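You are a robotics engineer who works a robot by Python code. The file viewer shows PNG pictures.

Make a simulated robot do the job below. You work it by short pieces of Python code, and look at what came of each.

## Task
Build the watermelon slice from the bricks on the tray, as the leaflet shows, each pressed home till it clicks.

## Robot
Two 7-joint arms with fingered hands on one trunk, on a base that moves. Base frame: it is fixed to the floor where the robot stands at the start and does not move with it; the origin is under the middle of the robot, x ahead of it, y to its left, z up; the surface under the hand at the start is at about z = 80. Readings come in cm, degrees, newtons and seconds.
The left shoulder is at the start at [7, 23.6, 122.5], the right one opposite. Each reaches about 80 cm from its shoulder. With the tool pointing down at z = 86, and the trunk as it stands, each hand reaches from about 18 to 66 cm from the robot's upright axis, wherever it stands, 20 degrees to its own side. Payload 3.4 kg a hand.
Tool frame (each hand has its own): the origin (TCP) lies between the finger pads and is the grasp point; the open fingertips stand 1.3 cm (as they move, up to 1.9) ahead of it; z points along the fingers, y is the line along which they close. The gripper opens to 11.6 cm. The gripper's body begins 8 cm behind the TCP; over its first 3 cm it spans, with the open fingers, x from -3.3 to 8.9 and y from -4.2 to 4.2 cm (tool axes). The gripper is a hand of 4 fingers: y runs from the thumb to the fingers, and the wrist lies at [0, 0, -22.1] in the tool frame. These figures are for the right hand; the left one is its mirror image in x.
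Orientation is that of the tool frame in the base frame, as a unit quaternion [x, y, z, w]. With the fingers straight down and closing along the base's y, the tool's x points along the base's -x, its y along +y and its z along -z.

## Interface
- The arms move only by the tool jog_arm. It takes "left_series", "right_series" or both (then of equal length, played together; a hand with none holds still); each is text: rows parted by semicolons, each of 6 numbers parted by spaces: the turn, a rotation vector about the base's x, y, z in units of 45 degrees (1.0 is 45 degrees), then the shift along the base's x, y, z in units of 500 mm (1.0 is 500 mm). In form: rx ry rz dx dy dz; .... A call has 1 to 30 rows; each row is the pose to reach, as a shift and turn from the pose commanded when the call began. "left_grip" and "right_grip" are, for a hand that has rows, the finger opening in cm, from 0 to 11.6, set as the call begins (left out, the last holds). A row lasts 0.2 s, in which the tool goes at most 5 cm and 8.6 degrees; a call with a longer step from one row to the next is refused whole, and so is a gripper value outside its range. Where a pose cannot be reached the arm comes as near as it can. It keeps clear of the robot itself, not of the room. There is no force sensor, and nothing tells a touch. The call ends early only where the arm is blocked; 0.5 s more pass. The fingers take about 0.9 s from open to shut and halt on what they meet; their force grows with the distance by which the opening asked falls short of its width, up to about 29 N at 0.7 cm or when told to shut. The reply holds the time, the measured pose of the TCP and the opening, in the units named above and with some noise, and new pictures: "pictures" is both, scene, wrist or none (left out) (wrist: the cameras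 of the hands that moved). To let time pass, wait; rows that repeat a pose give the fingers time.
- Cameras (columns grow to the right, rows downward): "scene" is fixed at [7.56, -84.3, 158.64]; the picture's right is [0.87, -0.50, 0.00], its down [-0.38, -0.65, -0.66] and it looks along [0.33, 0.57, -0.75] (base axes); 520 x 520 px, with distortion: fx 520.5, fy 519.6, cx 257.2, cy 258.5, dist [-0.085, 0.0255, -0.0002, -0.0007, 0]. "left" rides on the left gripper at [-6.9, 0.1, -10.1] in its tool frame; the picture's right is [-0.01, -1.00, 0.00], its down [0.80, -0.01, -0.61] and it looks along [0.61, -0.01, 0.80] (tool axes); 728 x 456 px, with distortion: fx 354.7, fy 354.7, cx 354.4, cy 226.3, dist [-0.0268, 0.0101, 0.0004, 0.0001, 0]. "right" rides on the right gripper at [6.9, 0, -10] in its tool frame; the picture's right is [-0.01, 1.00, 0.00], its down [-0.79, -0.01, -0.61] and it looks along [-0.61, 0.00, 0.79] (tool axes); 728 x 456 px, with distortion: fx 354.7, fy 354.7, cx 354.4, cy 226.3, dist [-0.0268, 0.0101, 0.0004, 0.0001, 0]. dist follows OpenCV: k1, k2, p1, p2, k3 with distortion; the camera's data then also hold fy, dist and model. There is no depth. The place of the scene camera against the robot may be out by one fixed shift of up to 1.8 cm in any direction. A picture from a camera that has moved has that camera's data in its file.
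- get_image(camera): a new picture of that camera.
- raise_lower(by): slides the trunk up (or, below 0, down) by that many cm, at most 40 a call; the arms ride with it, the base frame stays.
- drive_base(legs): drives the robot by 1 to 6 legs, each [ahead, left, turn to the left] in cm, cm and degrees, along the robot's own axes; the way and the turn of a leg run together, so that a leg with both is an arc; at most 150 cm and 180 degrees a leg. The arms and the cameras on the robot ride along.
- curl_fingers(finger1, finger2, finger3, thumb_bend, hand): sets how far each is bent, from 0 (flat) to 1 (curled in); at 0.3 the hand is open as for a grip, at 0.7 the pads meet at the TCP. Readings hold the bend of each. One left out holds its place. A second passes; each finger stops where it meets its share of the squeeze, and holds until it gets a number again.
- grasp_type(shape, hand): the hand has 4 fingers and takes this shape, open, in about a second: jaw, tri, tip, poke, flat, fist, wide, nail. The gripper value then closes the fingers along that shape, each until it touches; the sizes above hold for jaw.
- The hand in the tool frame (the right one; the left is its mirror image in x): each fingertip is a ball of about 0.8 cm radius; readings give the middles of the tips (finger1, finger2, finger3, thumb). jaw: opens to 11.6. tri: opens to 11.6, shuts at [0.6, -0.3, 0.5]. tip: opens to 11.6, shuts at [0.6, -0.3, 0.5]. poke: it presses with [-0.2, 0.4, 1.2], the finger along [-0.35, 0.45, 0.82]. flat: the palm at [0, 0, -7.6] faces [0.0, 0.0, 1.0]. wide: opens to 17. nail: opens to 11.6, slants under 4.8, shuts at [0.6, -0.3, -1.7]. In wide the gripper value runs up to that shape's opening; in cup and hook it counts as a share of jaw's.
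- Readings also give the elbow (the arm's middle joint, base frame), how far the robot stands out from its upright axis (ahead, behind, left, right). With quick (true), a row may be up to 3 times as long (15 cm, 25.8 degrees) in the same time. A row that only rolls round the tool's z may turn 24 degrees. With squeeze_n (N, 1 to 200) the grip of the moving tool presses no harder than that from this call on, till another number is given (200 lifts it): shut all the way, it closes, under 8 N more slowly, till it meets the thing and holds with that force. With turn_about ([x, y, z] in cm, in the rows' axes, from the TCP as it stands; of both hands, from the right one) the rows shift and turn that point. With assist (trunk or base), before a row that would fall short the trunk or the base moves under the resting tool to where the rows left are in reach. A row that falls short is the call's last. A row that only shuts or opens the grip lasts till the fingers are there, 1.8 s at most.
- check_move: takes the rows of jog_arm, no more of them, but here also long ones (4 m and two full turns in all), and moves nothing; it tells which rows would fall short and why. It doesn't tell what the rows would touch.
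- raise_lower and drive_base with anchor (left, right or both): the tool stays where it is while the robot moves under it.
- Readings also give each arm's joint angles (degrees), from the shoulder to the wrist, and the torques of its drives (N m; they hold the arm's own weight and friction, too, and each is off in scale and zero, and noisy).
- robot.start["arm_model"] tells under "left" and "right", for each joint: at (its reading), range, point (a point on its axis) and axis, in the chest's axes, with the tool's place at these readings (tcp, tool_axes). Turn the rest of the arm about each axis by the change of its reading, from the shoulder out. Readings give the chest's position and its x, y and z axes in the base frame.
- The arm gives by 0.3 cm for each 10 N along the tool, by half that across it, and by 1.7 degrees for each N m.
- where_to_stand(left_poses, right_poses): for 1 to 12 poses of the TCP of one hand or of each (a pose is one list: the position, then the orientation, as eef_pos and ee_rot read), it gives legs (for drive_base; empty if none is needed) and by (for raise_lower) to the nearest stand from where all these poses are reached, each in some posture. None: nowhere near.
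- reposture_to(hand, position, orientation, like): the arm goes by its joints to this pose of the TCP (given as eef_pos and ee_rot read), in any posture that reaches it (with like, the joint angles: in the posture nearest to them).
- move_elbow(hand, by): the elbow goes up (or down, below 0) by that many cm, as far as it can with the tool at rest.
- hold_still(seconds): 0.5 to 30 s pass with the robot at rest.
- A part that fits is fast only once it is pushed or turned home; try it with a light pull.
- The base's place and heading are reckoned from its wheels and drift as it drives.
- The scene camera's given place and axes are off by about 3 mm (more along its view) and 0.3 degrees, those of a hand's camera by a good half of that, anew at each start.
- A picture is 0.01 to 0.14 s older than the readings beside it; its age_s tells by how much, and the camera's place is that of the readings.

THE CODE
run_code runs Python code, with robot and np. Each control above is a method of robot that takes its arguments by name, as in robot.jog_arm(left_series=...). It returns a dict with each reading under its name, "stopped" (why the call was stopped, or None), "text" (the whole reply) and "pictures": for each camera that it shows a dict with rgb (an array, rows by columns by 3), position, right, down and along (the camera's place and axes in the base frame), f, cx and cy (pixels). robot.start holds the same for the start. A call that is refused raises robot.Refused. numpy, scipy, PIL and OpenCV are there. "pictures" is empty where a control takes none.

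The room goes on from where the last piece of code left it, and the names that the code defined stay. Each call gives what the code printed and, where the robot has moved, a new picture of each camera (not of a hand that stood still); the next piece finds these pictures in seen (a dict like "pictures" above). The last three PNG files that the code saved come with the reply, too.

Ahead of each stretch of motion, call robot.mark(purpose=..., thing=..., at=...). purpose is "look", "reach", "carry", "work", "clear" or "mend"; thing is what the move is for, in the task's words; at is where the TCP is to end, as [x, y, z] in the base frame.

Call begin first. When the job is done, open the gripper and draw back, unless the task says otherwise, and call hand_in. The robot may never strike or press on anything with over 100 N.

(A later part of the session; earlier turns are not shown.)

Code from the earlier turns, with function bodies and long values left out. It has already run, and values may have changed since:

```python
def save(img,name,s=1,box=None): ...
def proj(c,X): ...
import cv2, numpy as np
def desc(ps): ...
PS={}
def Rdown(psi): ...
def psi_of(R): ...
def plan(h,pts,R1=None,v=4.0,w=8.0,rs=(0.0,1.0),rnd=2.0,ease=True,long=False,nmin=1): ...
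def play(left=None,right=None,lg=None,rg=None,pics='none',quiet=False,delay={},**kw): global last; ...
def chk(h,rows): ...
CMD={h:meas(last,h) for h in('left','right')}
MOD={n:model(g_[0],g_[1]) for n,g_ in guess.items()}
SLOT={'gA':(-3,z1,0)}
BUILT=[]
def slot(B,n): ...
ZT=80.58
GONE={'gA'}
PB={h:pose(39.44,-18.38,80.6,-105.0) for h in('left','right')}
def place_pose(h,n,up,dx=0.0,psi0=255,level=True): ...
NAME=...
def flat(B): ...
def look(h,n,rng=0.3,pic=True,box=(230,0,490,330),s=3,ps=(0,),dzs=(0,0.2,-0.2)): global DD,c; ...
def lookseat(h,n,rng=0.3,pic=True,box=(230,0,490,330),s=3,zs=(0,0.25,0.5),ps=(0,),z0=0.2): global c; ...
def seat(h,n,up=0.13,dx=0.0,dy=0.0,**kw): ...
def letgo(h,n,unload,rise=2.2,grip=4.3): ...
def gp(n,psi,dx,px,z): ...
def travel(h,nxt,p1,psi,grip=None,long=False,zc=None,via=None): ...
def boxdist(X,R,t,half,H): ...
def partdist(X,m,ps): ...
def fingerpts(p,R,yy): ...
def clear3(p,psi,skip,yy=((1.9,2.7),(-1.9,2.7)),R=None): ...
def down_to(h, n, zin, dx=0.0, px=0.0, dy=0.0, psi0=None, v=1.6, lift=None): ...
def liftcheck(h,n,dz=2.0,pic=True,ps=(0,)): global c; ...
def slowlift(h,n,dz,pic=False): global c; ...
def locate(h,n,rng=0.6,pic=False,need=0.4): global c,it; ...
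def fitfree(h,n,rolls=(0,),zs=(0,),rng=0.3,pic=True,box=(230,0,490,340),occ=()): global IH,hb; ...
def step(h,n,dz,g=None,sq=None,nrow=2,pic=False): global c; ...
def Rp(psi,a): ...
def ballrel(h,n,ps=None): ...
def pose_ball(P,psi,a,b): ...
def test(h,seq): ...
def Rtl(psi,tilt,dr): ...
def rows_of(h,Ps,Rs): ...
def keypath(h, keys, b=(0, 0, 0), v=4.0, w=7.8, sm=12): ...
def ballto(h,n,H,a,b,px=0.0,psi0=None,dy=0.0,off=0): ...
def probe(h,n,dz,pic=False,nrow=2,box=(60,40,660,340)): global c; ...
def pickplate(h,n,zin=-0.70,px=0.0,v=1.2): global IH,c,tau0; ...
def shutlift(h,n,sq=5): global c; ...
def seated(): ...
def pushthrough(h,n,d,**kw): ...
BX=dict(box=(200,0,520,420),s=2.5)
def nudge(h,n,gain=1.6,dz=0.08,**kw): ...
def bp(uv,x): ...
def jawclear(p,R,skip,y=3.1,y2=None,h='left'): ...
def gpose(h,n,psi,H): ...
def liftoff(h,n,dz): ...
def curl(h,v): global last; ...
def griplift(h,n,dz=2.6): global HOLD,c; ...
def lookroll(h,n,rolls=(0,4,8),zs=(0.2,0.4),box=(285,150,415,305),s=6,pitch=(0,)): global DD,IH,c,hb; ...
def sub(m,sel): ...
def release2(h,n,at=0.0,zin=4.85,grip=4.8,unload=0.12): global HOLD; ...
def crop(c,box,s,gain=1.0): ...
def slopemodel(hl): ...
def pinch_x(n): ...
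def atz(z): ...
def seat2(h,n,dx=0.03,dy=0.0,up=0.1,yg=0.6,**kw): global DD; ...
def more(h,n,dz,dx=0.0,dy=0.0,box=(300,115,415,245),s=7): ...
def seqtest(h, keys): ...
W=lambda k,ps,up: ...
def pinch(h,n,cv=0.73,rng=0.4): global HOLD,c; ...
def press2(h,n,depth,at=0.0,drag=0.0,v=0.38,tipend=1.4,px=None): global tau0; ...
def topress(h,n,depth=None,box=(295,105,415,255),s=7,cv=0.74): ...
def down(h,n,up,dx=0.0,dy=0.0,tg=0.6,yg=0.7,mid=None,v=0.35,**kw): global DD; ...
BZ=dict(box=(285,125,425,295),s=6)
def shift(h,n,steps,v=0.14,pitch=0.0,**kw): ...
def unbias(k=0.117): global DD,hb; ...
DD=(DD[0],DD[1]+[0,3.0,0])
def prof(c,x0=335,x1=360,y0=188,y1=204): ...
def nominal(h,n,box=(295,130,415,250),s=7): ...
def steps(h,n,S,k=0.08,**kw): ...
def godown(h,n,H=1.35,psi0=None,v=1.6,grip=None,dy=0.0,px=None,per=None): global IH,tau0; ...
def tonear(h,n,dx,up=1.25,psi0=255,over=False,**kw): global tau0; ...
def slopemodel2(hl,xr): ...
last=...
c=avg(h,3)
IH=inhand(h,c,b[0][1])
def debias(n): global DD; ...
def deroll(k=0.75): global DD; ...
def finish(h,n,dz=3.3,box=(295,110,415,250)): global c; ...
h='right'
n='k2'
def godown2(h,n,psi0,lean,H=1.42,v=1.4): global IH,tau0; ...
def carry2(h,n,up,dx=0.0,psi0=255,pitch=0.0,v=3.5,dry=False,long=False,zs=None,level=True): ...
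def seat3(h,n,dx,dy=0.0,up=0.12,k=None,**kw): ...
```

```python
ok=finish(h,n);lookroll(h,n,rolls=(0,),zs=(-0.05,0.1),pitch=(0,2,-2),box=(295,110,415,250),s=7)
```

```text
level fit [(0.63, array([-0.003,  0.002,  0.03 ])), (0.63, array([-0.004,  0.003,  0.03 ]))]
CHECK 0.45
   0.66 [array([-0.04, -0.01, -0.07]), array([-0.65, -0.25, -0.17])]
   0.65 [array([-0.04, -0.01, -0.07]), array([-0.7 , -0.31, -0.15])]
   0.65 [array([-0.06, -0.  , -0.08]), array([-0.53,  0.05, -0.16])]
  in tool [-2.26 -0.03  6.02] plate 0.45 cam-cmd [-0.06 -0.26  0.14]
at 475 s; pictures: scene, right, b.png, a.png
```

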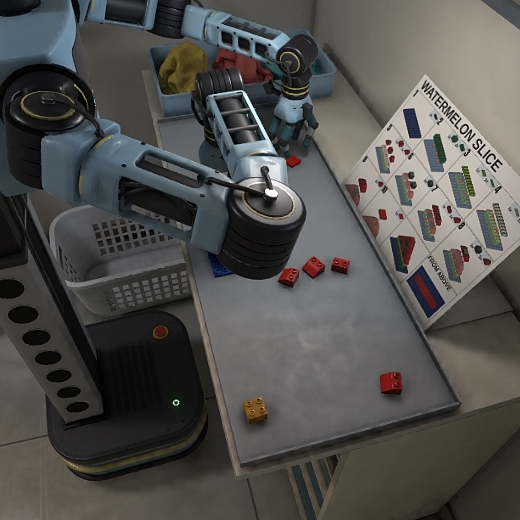

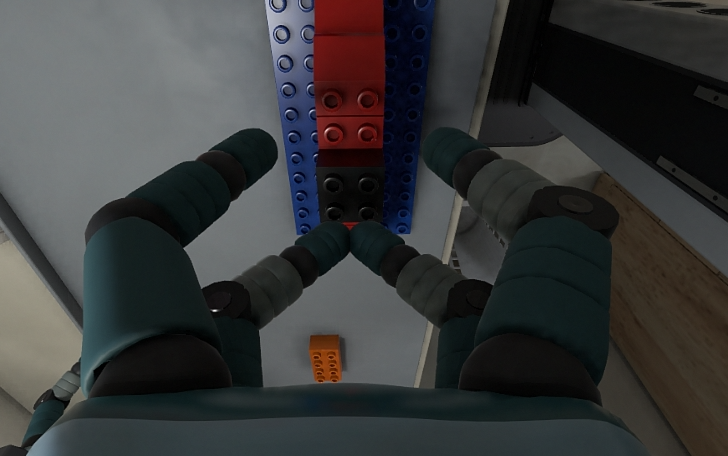

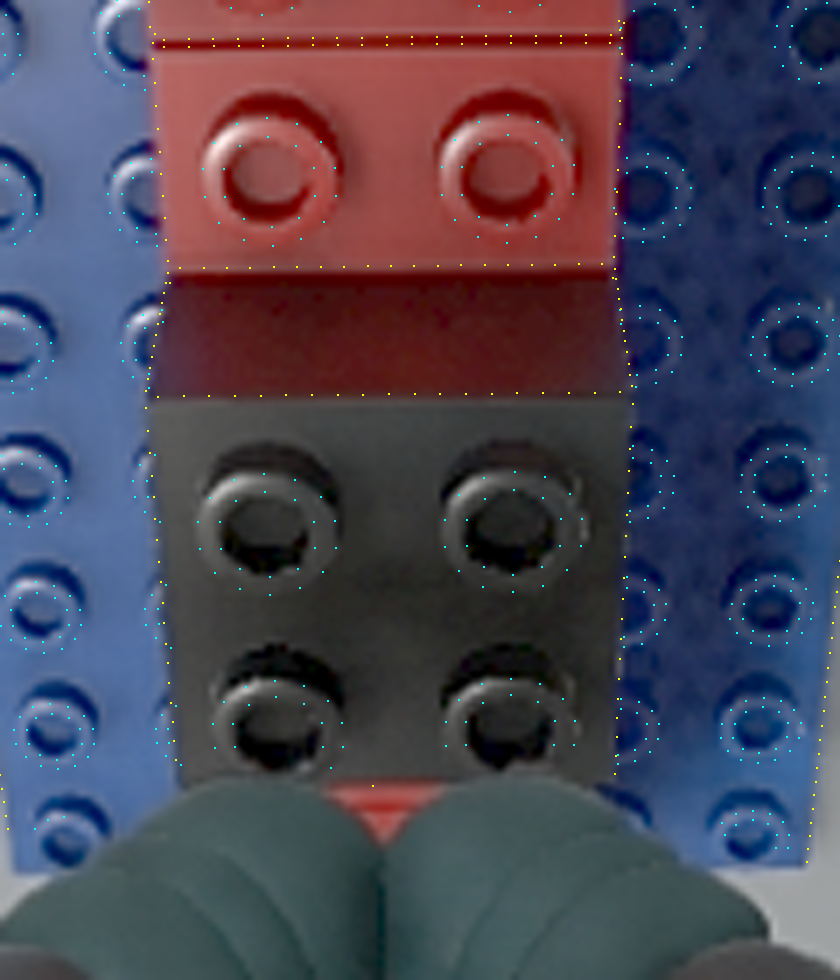

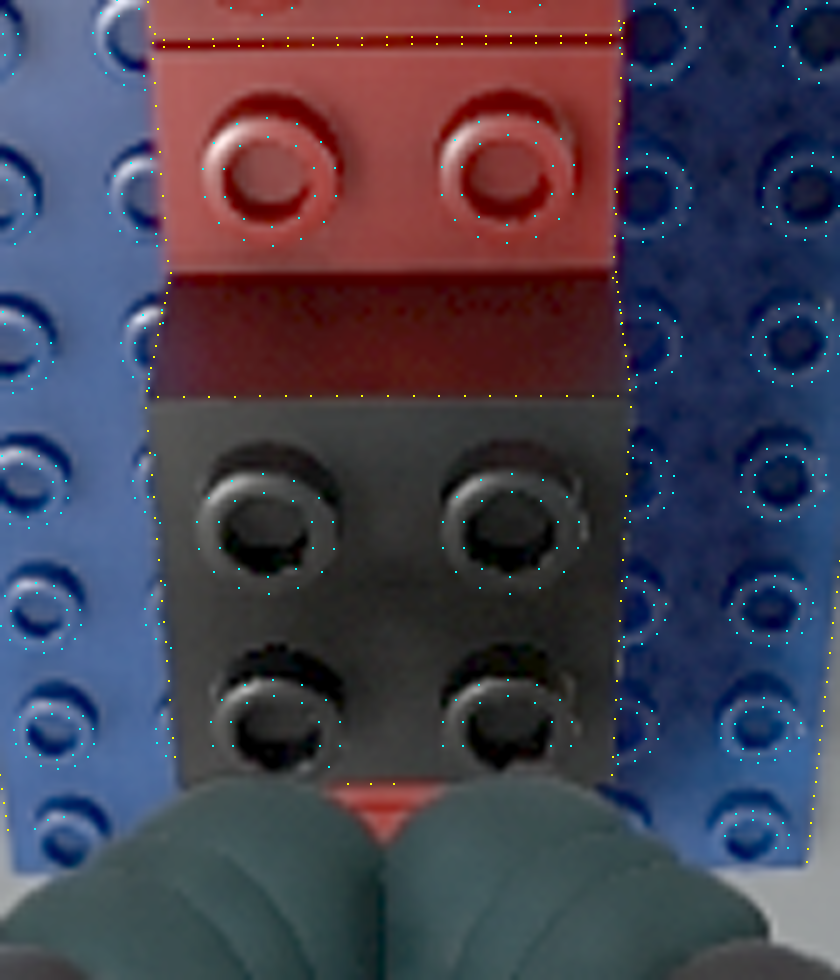

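```python
BUILT.append('k2');GONE.add('k2')
for k in('s2','s3','s4','s6'):
    y=desc(PS[k])[3]%360
    for ps in(y,(y+180)%360):
        ps=ps if ps>110 else ps+360
        print(k,desc(PS[k])[:2],round(ps,1),'R' if abs((ps-y+90)%360-90)<1 else 'L',jawclear(gpose(h,k,ps,1.35),Rdown(ps),k,y=3.0,h=h),seqtest(h,[(gpose(h,k,ps,8),ps),(gpose(h,k,ps,1.35),ps)]).split('\n')[0][:110])
```

```text
s2 [ 44.2  -34.39] 123.5 R [(0.4, 's3'), (5.7, 's3'), (2.7, 'B'), (4.0, 'B')] every row is in reach
s2 [ 44.2  -34.39] 303.5 L [(5.7, 's3'), (0.4, 's3'), (4.7, 's3'), (-0.5, 's3')] every row is in reach
s3 [ 49.86 -34.47] 189.9 R [(3.7, 's2'), (1.1, 's4'), (0.2, 's2'), (2.1, 's2')] every row is in reach
s3 [ 49.86 -34.47] 369.9 L [(1.1, 's4'), (3.7, 's2'), (-1.4, 's4'), (3.0, 's4')] every row is in reach
s4 [ 54.63 -36.66] 399.8 R [(4.9, 's3'), (0.0, 's3'), (3.6, 'leaflet'), (3.3, 's3')] every row is in reach
s4 [ 54.63 -36.66] 219.8 L [(0.0, 's3'), (4.9, 's3'), (-0.2, 's3'), (5.2, 's3')] every row is in reach
s6 [ 46.49 -61.99] 144.0 R [(7.3, 'leaflet'), (9.2, 'leaflet'), (10.4, 'leaflet'), (12.2, 'leaflet')] every row is in reach
s6 [ 46.49 -61.99] 324.0 L [(9.2, 'leaflet'), (7.3, 'leaflet'), (6.1, 'leaflet'), (4.2, 'leaflet')] every row is in reach
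at 475 s; pictures: scene
```

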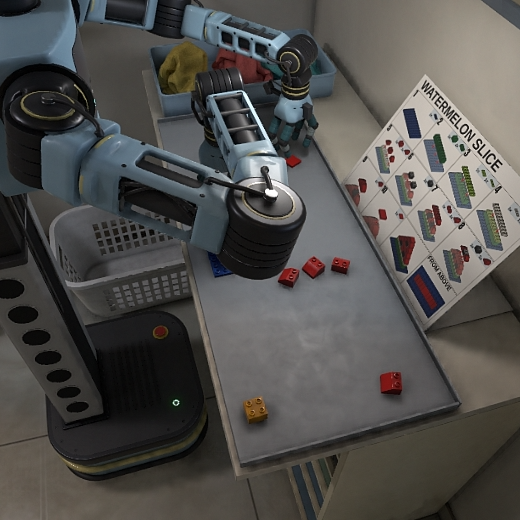

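```python
SLOT['s2']=(2,7.68,0);SLOT['s6']=(-2,7.68,180);SLOT['s3']=(1,9.6,0);SLOT['s4']=(-1,9.6,180)
n='s2';travel(h,n,gpose(h,n,123.5,5.0),123.5,grip=4.2,zc=96.0)
for k in('s3','s2'):
    try: locate(h,k,rng=0.8,need=0.3,pic=(k=='s2'))
    except Exception as e: print(k,e)
ps=desc(PS[n])[3];print(jawclear(gpose(h,n,ps,1.35),Rdown(ps),n,y=abs(last[h+'_fingertips'][1][1]),h=h),last[h+'_fingertips'])
```

```text
r t479.4 [ 43.43 -33.18  86.09] psi 123.4 err [ 0.11 -0.13  0.01] [ 0.01  0.26 -0.06] w 4.11 q [  15   33  -28  116 -141  110  172]
s3 [  49.69  -34.81   80.39 -169.9 ] 0.84 in tool [-4.9   4.4   5.74] cam-cmd [ 0.02 -0.11  0.08]
s2 [ 44.18 -34.14  80.54 124.52] 0.73 in tool [-1.3   0.17  5.61] cam-cmd [ 0.02 -0.11  0.08]
[(0.5, 's3'), (5.4, 's3'), (2.5, 'B'), (3.8, 'B')] [[1.89, 2.97, 0.53], [-1.85, 2.9, 0.39], [-1.93, -2.9, 0.55], [1.94, -2.84, 0.45]]
at 479 s; pictures: scene, right, a.png
```

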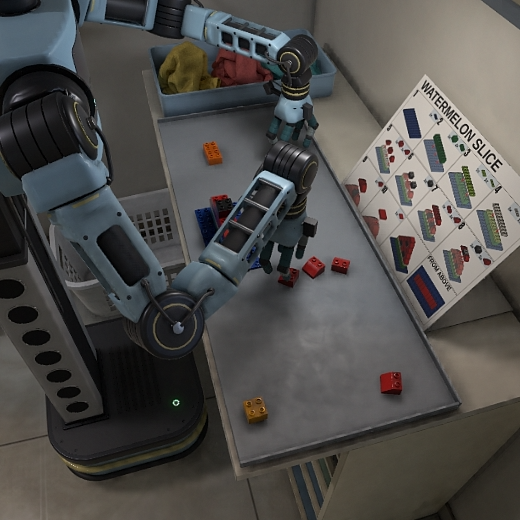

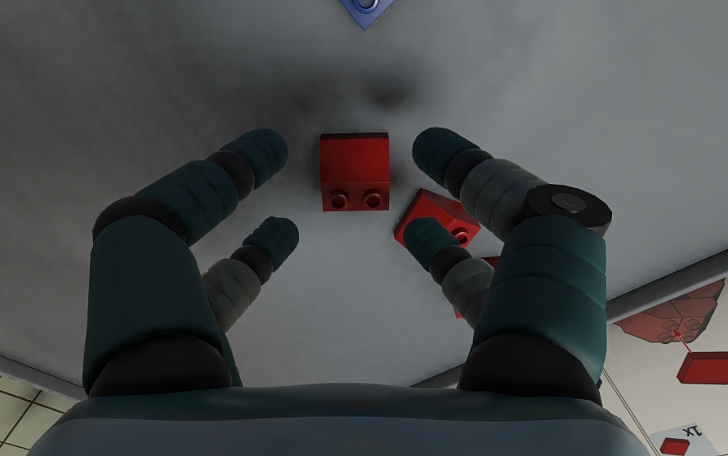

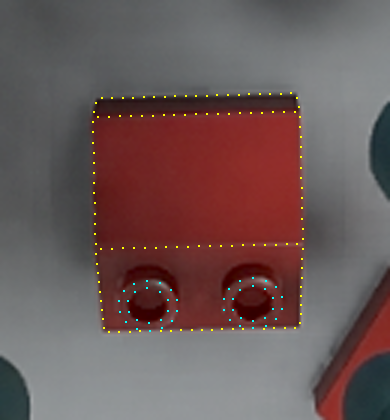

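```python
print(last['right_elbow'])
godown(h,n,H=1.38);print(last['right_elbow']);ok=pinch(h,n);IHp=IH
if ok: tonear(h,n,0.65);deroll()
```

```text
[15.99, -44.13, 100.38]
 clear [(0.5, 's3'), (5.4, 's3'), (2.5, 'B'), (3.8, 'B')]
r t480.5 [ 43.46 -32.91  82.23] psi 124.5 err [ 0.21 -0.2  -0.11] [-0.2   0.26 -0.13] w 4.11 q [  13   33  -30  112 -144  103  170]
s2 [ 44.2  -34.22  80.54 124.51] 0.69 in tool [-1.53  0.03  1.73] cam-cmd [ 0.05 -0.26 -0.07]
  [[-0.31, -2.87, 1.34], [-0.4, 2.93, 1.19]]
[15.2, -43.62, 99.98]
  curl 0.73 [[-1.84, 2.29, 0.5], [-1.93, -2.04, 0.43]] None
 held [ 44.23 -34.24  80.53 124.38   1.23   0.48] 0.66 in tool [-1.56  0.04  1.77] [-179.6   -1.     0.2]
r t485.9 [ 37.83 -23.5   91.34] psi 256.2 err [ 0.16 -0.19  0.01] [-0.04 -0.32  0.22] w 4.29 q [  44   45  -65  133 -120  103   78]
 held [-1.55  0.09  1.77] 0.65 | plate [  38.95  -18.27   80.51 -104.3    -0.2     0.13] 0.53 [] | OFF [0.63 0.05 1.51] rot [0.6 1.1 0.3] | cam-cmd [ 0.07 -0.18  0.16]
  derolled [0.63 0.04 1.51] [0.2 0.2 0.6]
at 486 s; pictures: scene, right, a.png
```

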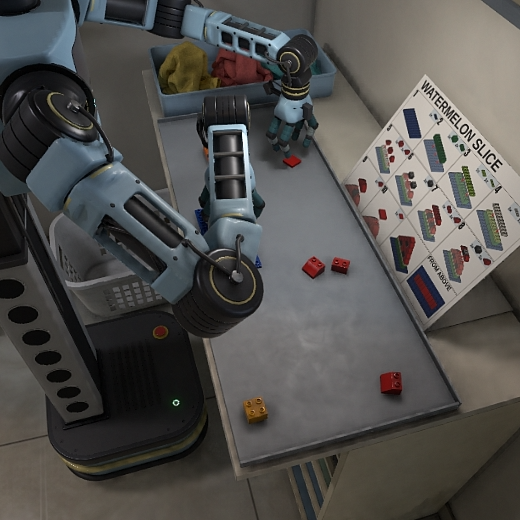

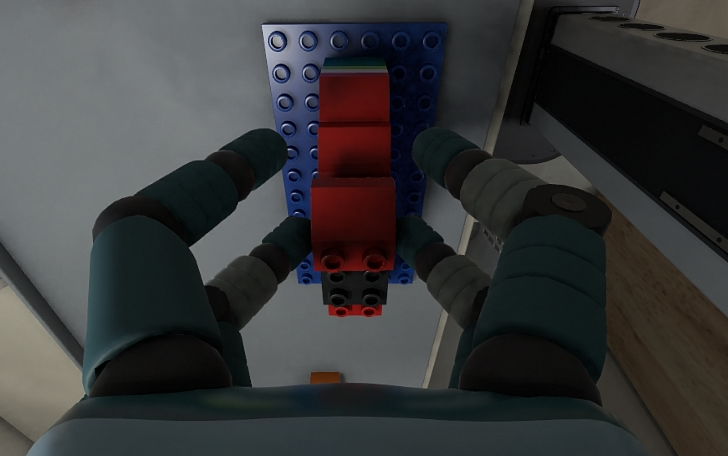

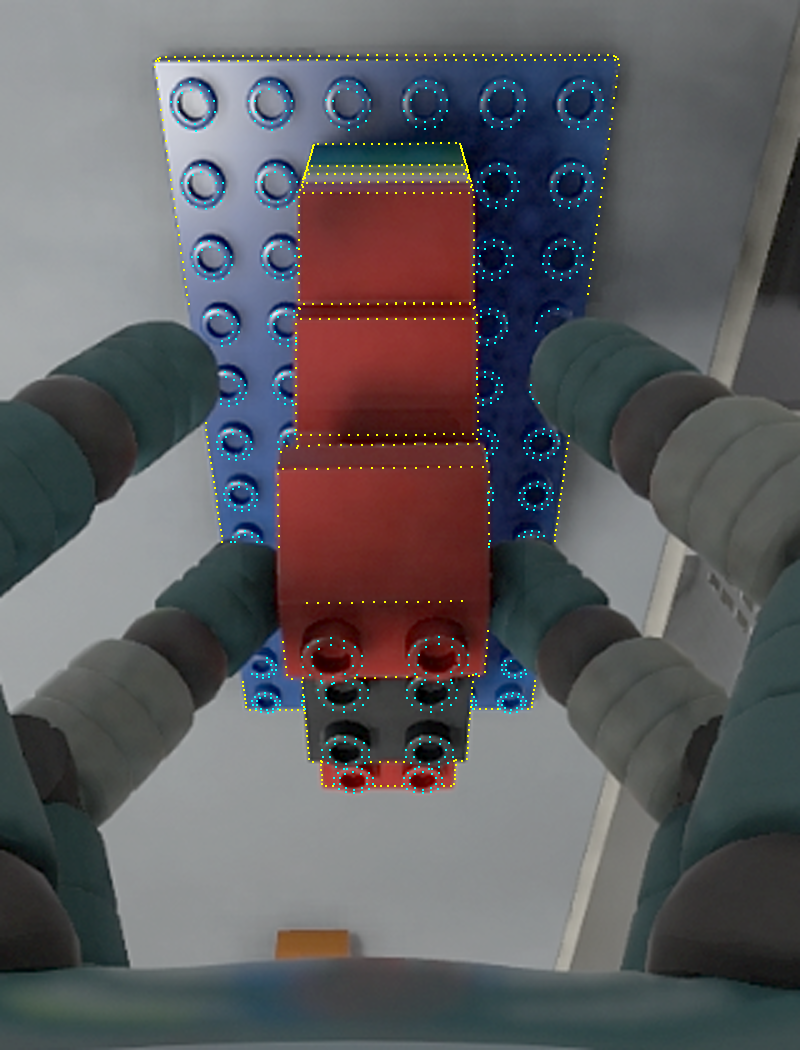

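```python
down(h,n,0.7,dx=0.04,tg=0.5,yg=0.8,mid=1.05,pic=False);debias(n);deroll()
a=seat3(h,n,-0.025,0.0,**BZ)
```

```text
r t487.1 [ 37.85 -22.92  90.66] psi 255.5 err [ 0.08 -0.2   0.14] [ 0.11 -0.34 -0.01] w 4.29 q [  44   44  -66  132 -122  102   79]
 held [-1.55  0.09  1.77] 0.66 | plate [  39.07  -18.12   80.58 -104.29   -0.07    0.17] 0.52 [] | OFF [0.06 0.02 0.6 ] rot [ 0.6  1.  -0.3] | cam-cmd [ 0.19 -0.08  0.12]
 F [-0.2 -0.2 -0.2]
  derolled [0.06 0.01 0.6 ] [0.1 0.1 0. ]
r t487.9 [ 37.95 -22.77  90.2 ] psi 255.5 err [ 0.17 -0.14  0.16] [ 0.04 -0.46 -0.01] w 4.29 q [  43   44  -66  132 -122  102   79]
 held [-1.59  0.1   1.72] 0.69 | plate [  38.91  -18.21   80.54 -104.24   -0.21    0.19] 0.53 [] | OFF [-0.05 -0.02  0.34] rot [-0.   1.8  0.3] | cam-cmd [ 0.02 -0.15  0.25]
 F [1.  0.5 3.2] at contact height [-0.013 -0.019]
at 488 s; pictures: scene, right, a.png
```

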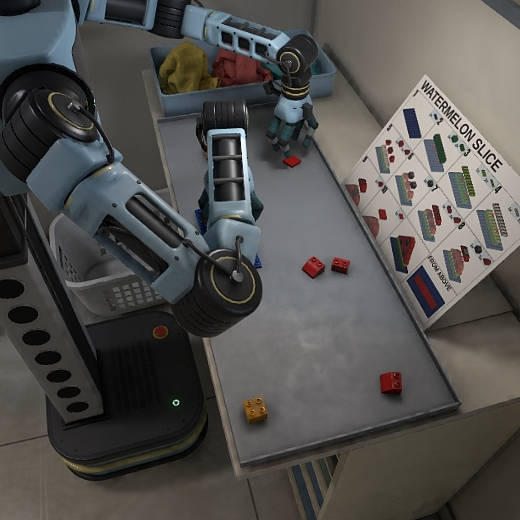

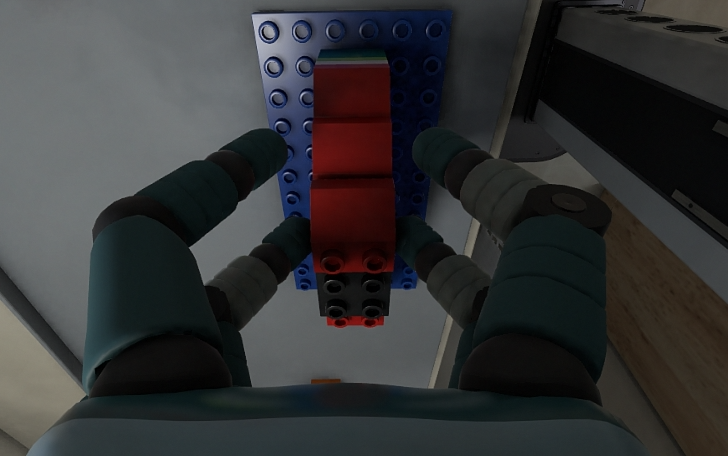

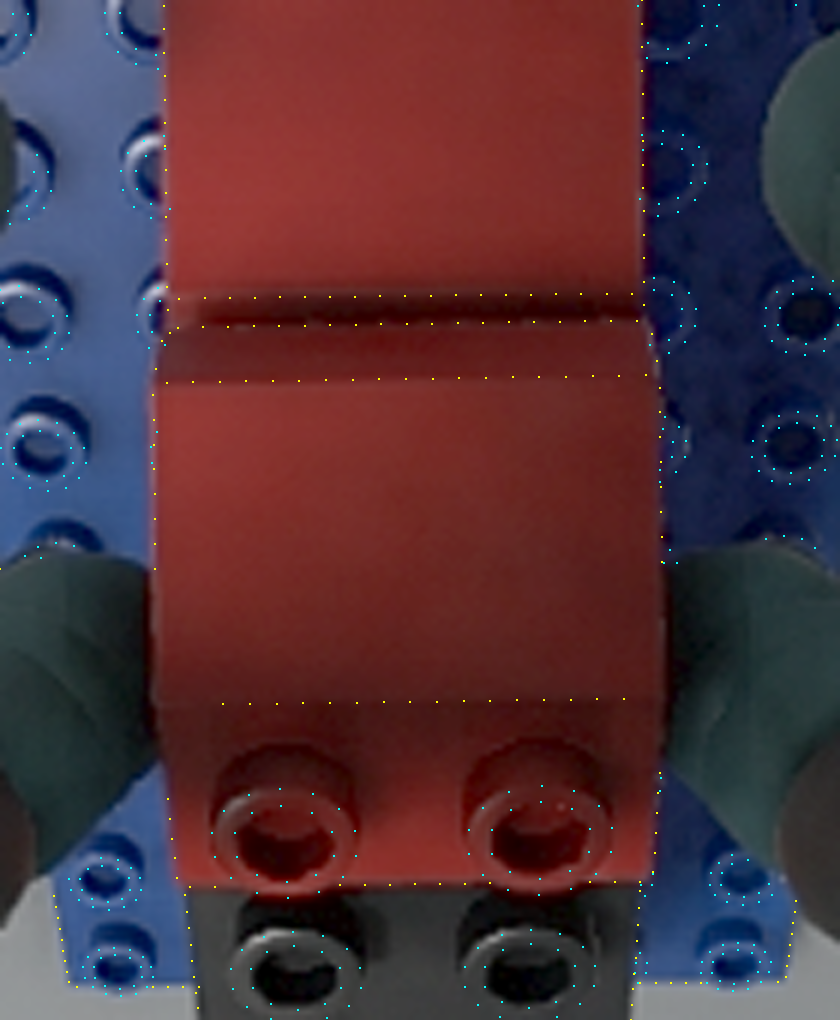

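```python
topress(h,n,depth=1.2);o=nominal(h,n,box=(295,110,415,240))
```

```text
r t490.5 [ 37.75 -22.67  93.23] psi 255.5 err [ 0.02 -0.14 -0.02] [-0.11 -0.23 -0.01] w 4.86 q [  51   44  -68  134 -115  103   82]
  curl 0.74 [[-1.99, 1.14, 0.39], [-1.89, -1.22, 0.27]] None
   0.74 [array([-0.04, -0.03,  0.35]), array([-0.55,  0.91,  0.62])]
   0.74 [array([-0.04, -0.03,  0.35]), array([-0.55,  0.88,  0.6 ])]
  in tool [-1.48  0.11  4.74] plate 0.53 cam-cmd [ 0.02 -0.21  0.1 ]
  before press [-0.016 -0.022]
r t493.6 [ 37.75 -22.73  91.76] psi 255.5 err [0.16 0.09 1.03] [ 0.77 -1.   -0.01] w 5.01 q [  49   46  -69  133 -117  100   81]
 F [ 3.8  2.  31.3] [[-1.88, 0.55, 0.15], [-1.94, -0.65, 0.1]] None
   0.87 [array([-0.06, -0.  ,  0.03]), array([0.11, 3.37, 0.07])]
   0.86 [array([-0.07, -0.  ,  0.04]), array([0.04, 3.81, 0.13])]
   0.85 [array([-0.07, -0.  ,  0.03]), array([0.06, 3.5 , 0.08])]
  in tool [-1.54 -0.02  3.64] plate 0.54 cam-cmd [0.17 0.17 1.22]
 level fit [(0.83, array([-0.001, -0.001,  0.002])), (0.81, array([-0.001, -0.001,  0.002]))]
at 494 s; pictures: scene, right, a.png, b.png
```

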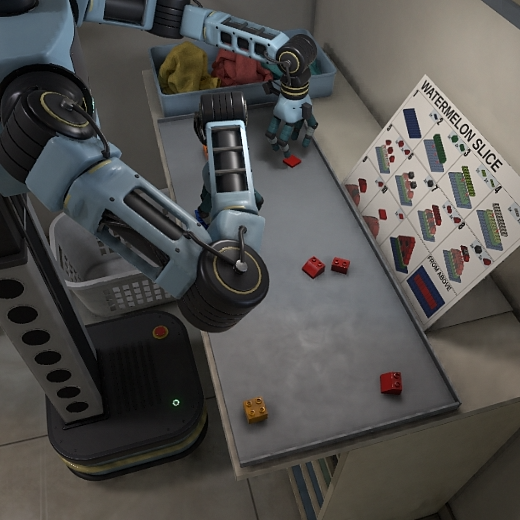

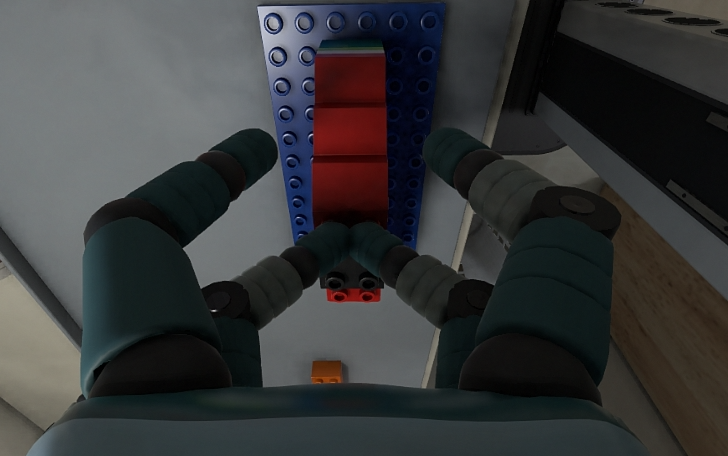

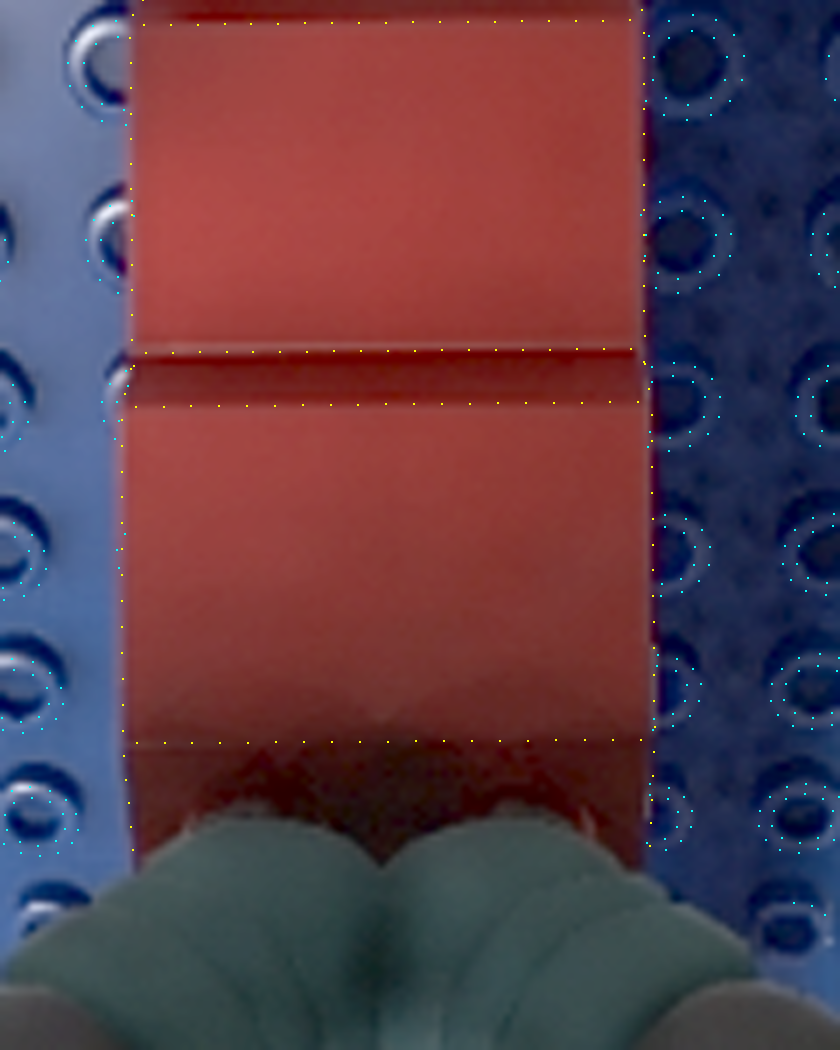

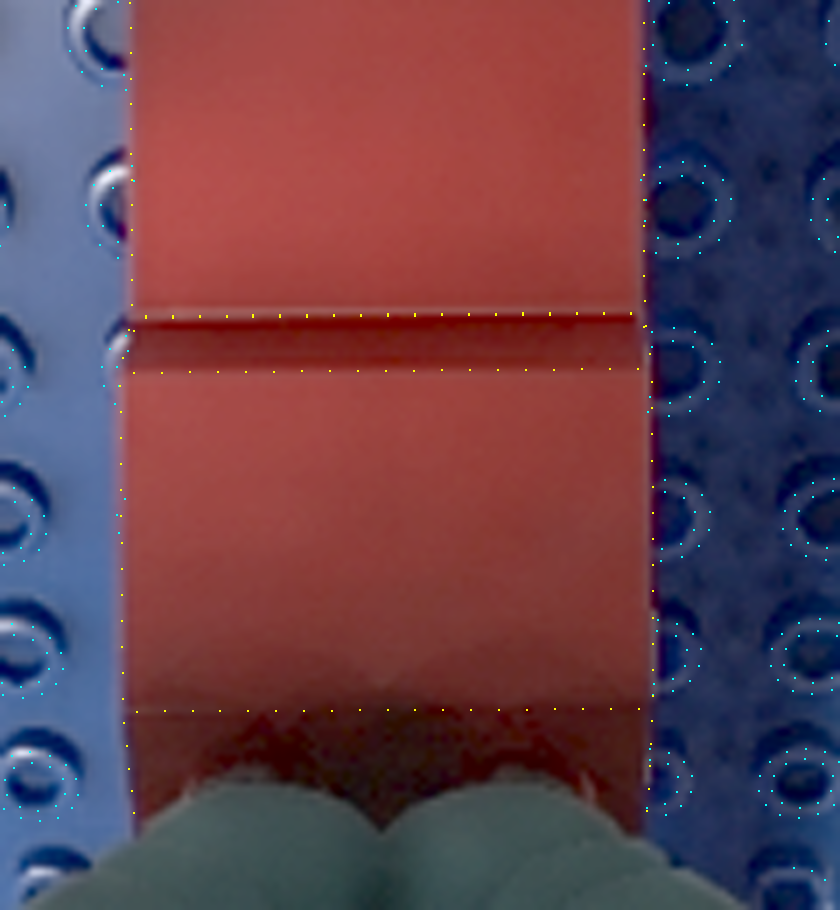

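```python
if finish(h,n):
    n='s6';travel(h,n,gpose(h,n,324,4.6),324,grip=4.3,zc=95.5);locate(h,n,rng=0.9,need=0.3);cR=c
    ps=desc(PS[n])[3]+180;R=Rdown(ps);p=gpose(h,n,ps,1.38)
    a=crop(c,(130,0,590,300),2,1.8).copy()
    for f in([1.9,3,0.5],[1.9,-3,0.5],[-1.9,3,0.5],[-1.9,-3,0.5]):
        X=p+R@f;Q=np.array([[X[0]+0.8*np.cos(t),X[1]+0.8*np.sin(t),81.4] for t in np.linspace(0,6.28,24)])
        for u in proj(c,Q): cv2.circle(a,(int((u[0]-130+.5)*2),int((u[1]+.5)*2)),1,(0,255,255),-1)
    save(a,'a.png')
```

```text
level fit [(0.72, array([-0.002,  0.002,  0.012])), (0.72, array([-0.002,  0.002,  0.012]))]
HOME 0.54
r t498.7 [ 48.38 -63.52  85.77] psi 324.1 err [ 0.11 -0.23  0.09] [ 0.33 -0.11  0.11] w 4.22 q [  56   58  -62   60 -104   80  -69]
s6 [ 46.36 -61.66  80.59 144.86] 0.74 in tool [-2.56 -0.46  5.27] cam-cmd [-0.11 -0.26  0.19]
at 499 s; pictures: scene, right, b.png, a.png
```

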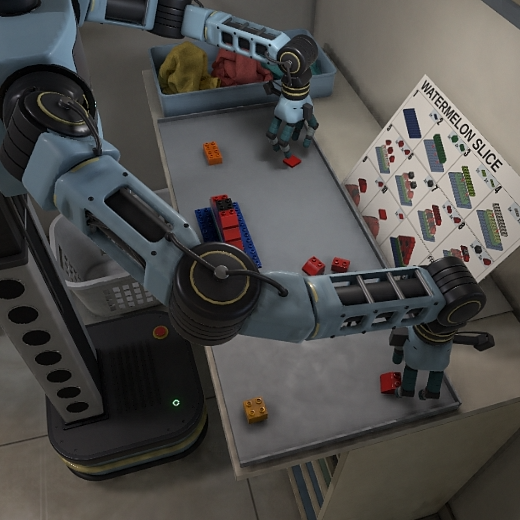

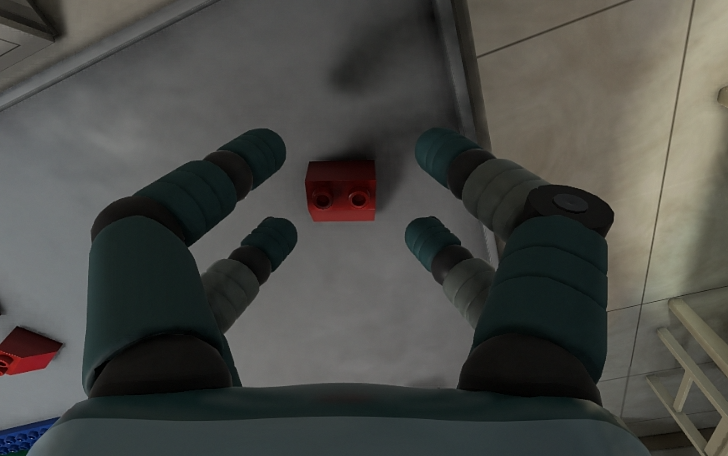

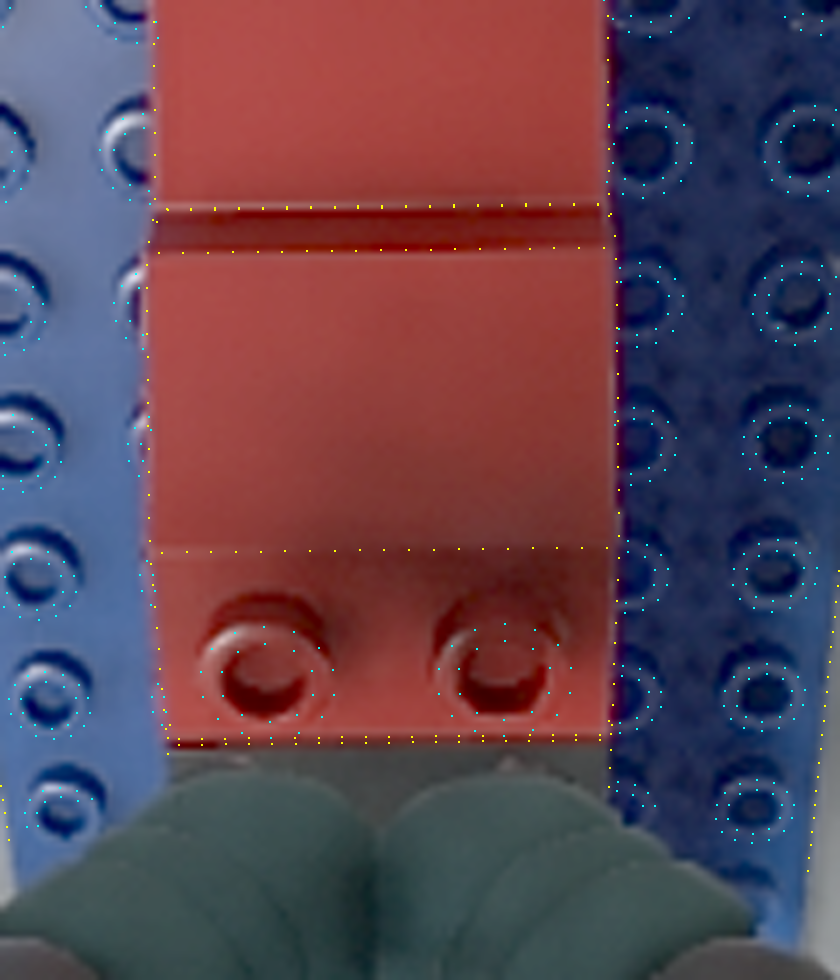

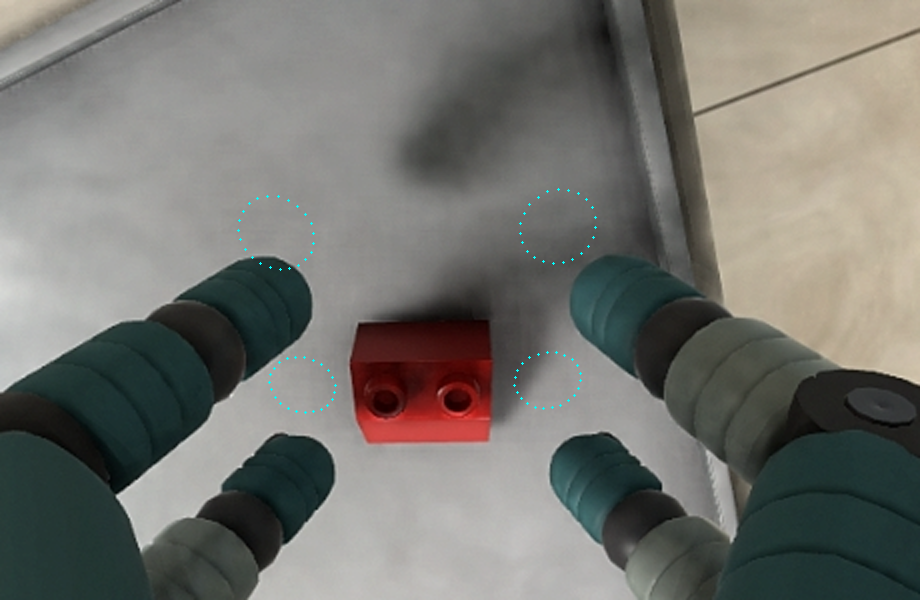

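```python
godown(h,n,H=1.38);ok=pinch(h,n);IHp=IH
if ok: tonear(h,n,-0.75,up=1.4,over=True);deroll()
```

```text
clear [(9.3, 'leaflet'), (7.6, 'leaflet'), (6.2, 'leaflet'), (4.4, 'leaflet')]
r t499.8 [ 48.27 -62.74  82.35] psi 324.6 err [ 0.   -0.07  0.06] [ 0.49 -0.11 -0.16] w 4.22 q [  53   56  -63   57 -104   76  -70]
s6 [ 46.49 -61.65  80.53 144.96] 0.65 in tool [-2.16  0.06  1.94] cam-cmd [ 0.02 -0.19  0.18]
  [[-0.29, 2.85, 1.41], [-0.26, -2.97, 1.34]]
  curl 0.73 [[-1.92, 2.24, 0.67], [-1.91, -2.2, 0.65]] None
 held [ 46.51 -61.58  80.46 144.55   0.26   0.12] 0.66 in tool [-2.19  0.02  2.01] [-179.6   -0.3 -179.9]
r t505.6 [ 39.32 -16.43  91.63] psi 255.6 err [-0.09 -0.14 -0.05] [-0.07  0.09 -0.03] w 4.47 q [  60   32  -80  125 -115   99   90]
 held [-2.2  -0.02  2.04] 0.7 | plate [  38.8   -18.34   80.57 -104.3    -0.14    0.14] 0.43 [] | OFF [-0.7  -0.07  1.46] rot [0.1 0.2 0. ] | cam-cmd [-0.28 -0.35  0.06]
  derolled [-0.7  -0.07  1.46] [0.  1.1 0.1]
at 506 s; pictures: scene, right, a.png
```

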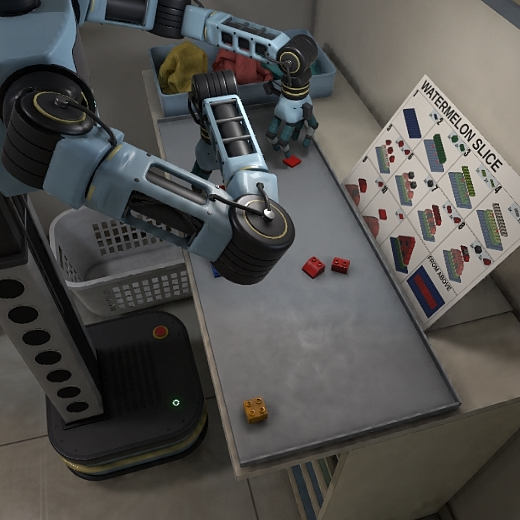

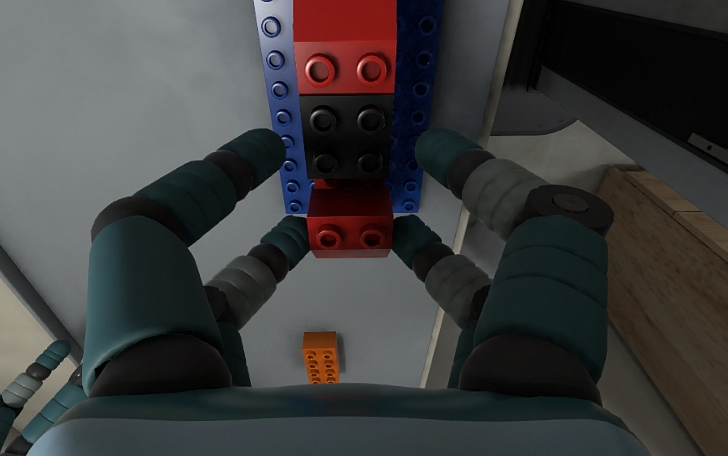

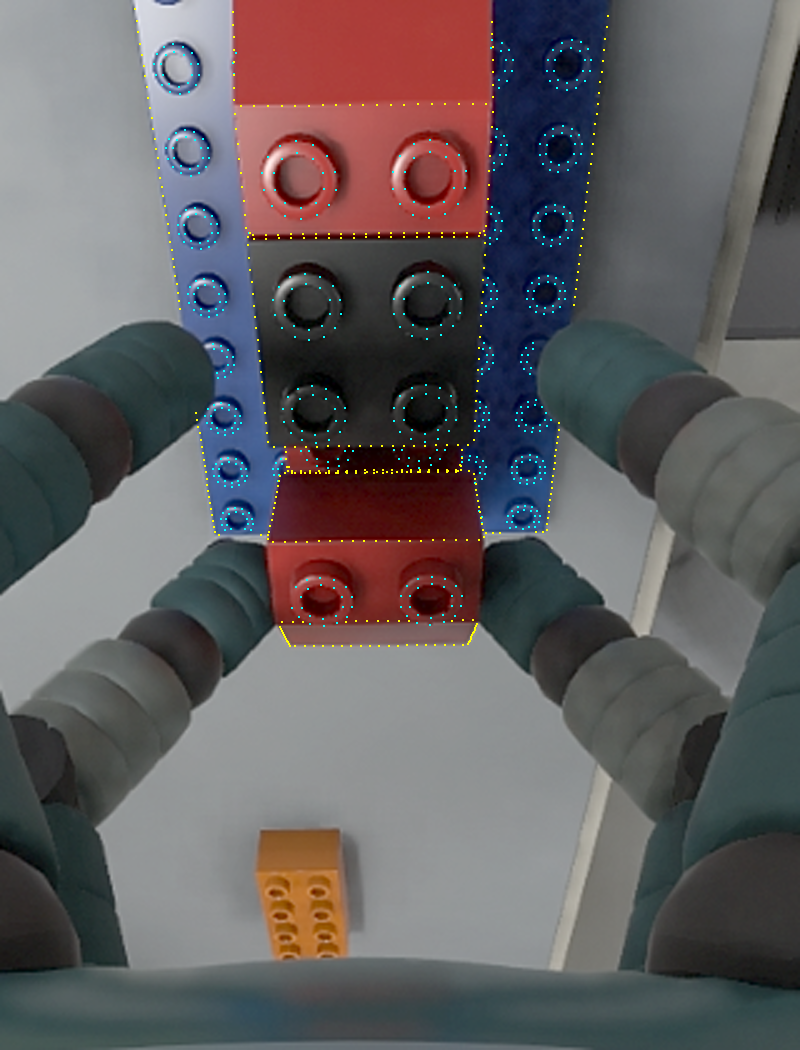

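```python
def lowside(n): return MOD[n]['kind']=='slope' and (c['position']-slot(PB[h],n)[1])@slot(PB[h],n)[0][:,0]>0
def debias(n):
    global DD
    if lowside(n): DD=(DD[0],DD[1]-[0,0.9*(1 if SLOT[n][2]==0 else -1),0])
DD=(DD[0],np.array([0,0.2,0.1]))
down(h,n,0.7,dx=-0.11,tg=0.5,yg=0.8,mid=1.05,**BZ);deroll()
```

```text
r t506.6 [ 39.38 -17.14  90.99] psi 255.6 err [ 0.05 -0.26  0.06] [0.03 0.07 0.05] w 4.47 q [  60   33  -80  125 -116   98   89]
 held [-2.19 -0.02  2.03] 0.71 | plate [  38.81  -18.28   80.53 -104.35   -0.06    0.12] 0.44 [] | OFF [-0.19  0.12  0.77] rot [-0.  -0.   0.1] | cam-cmd [-0.13 -0.24  0.08]
 F [-1.  -1.3  1.1]
  derolled [-0.19  0.12  0.77] [-0.  -0.   0.1]
at 507 s; pictures: scene, right, a.png
```

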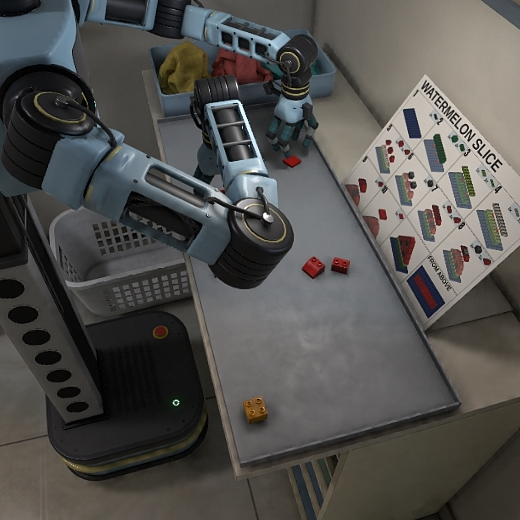

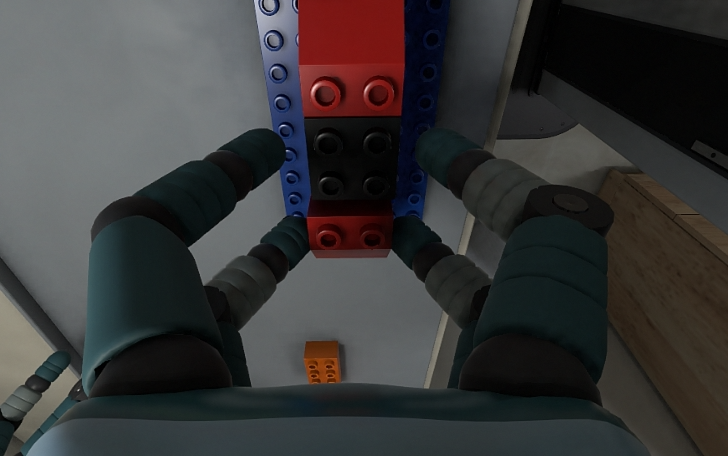

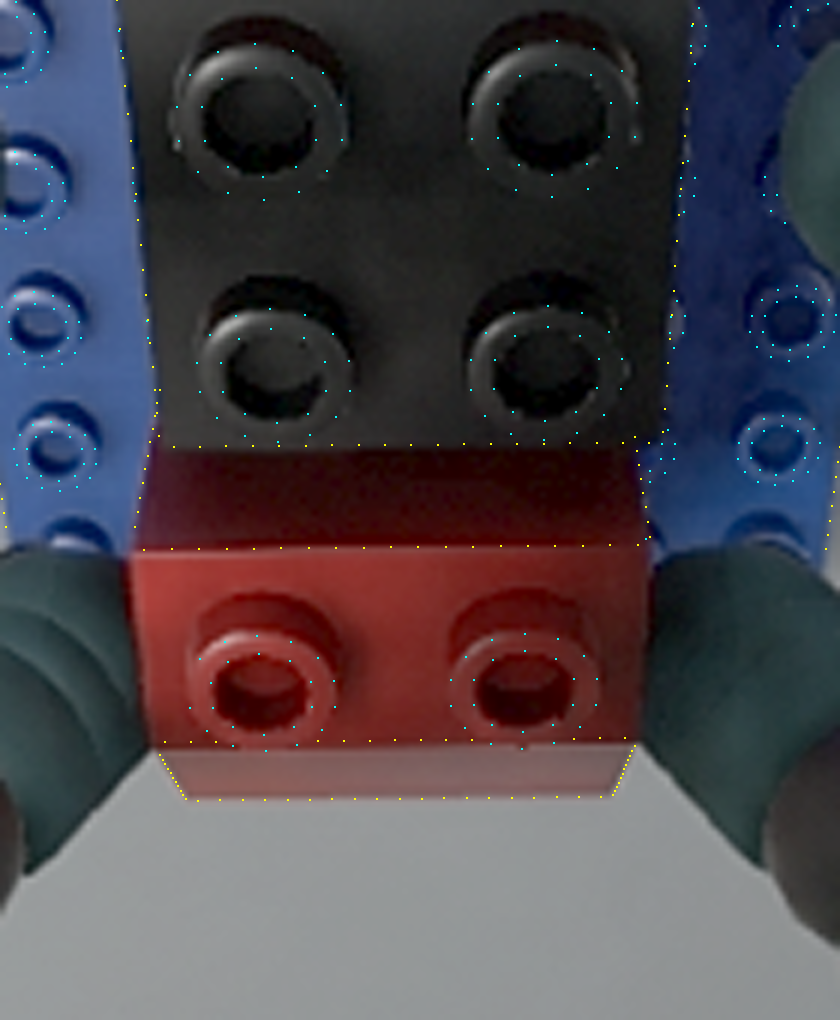

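```python
a=seat3(h,n,-0.04,0.0,**BZ)
```

```text
r t507.3 [ 39.18 -17.15  90.71] psi 255.6 err [ 0.01 -0.15 -0.07] [0.03 0.07 0.05] w 4.47 q [  59   33  -81  125 -116   98   89]
 held [-2.17 -0.02  2.01] 0.68 | plate [  38.88  -18.22   80.58 -104.35   -0.11    0.14] 0.44 [] | OFF [-0.04  0.05  0.58] rot [ 0.  -0.   0.1] | cam-cmd [-0.01 -0.17  0.06]
  derolled [-0.04  0.05  0.58] [ 0.  -0.   0.1]
r t508.2 [ 39.18 -17.05  90.38] psi 255.6 err [ 0.05 -0.06  0.06] [0.17 0.05 0.1 ] w 4.47 q [  59   33  -81  125 -116   97   89]
 held [-2.12 -0.03  1.91] 0.71 | plate [  38.87  -18.17   80.61 -104.23   -0.06    0.02] 0.42 [] | OFF [-0.02 -0.    0.35] rot [ 0.1 -1.1  0.1] | cam-cmd [-0.02 -0.1   0.23]
 F [ 0.1 -0.4  4.5] at contact height [-0.004 -0.005]
at 508 s; pictures: scene, right, a.png
```

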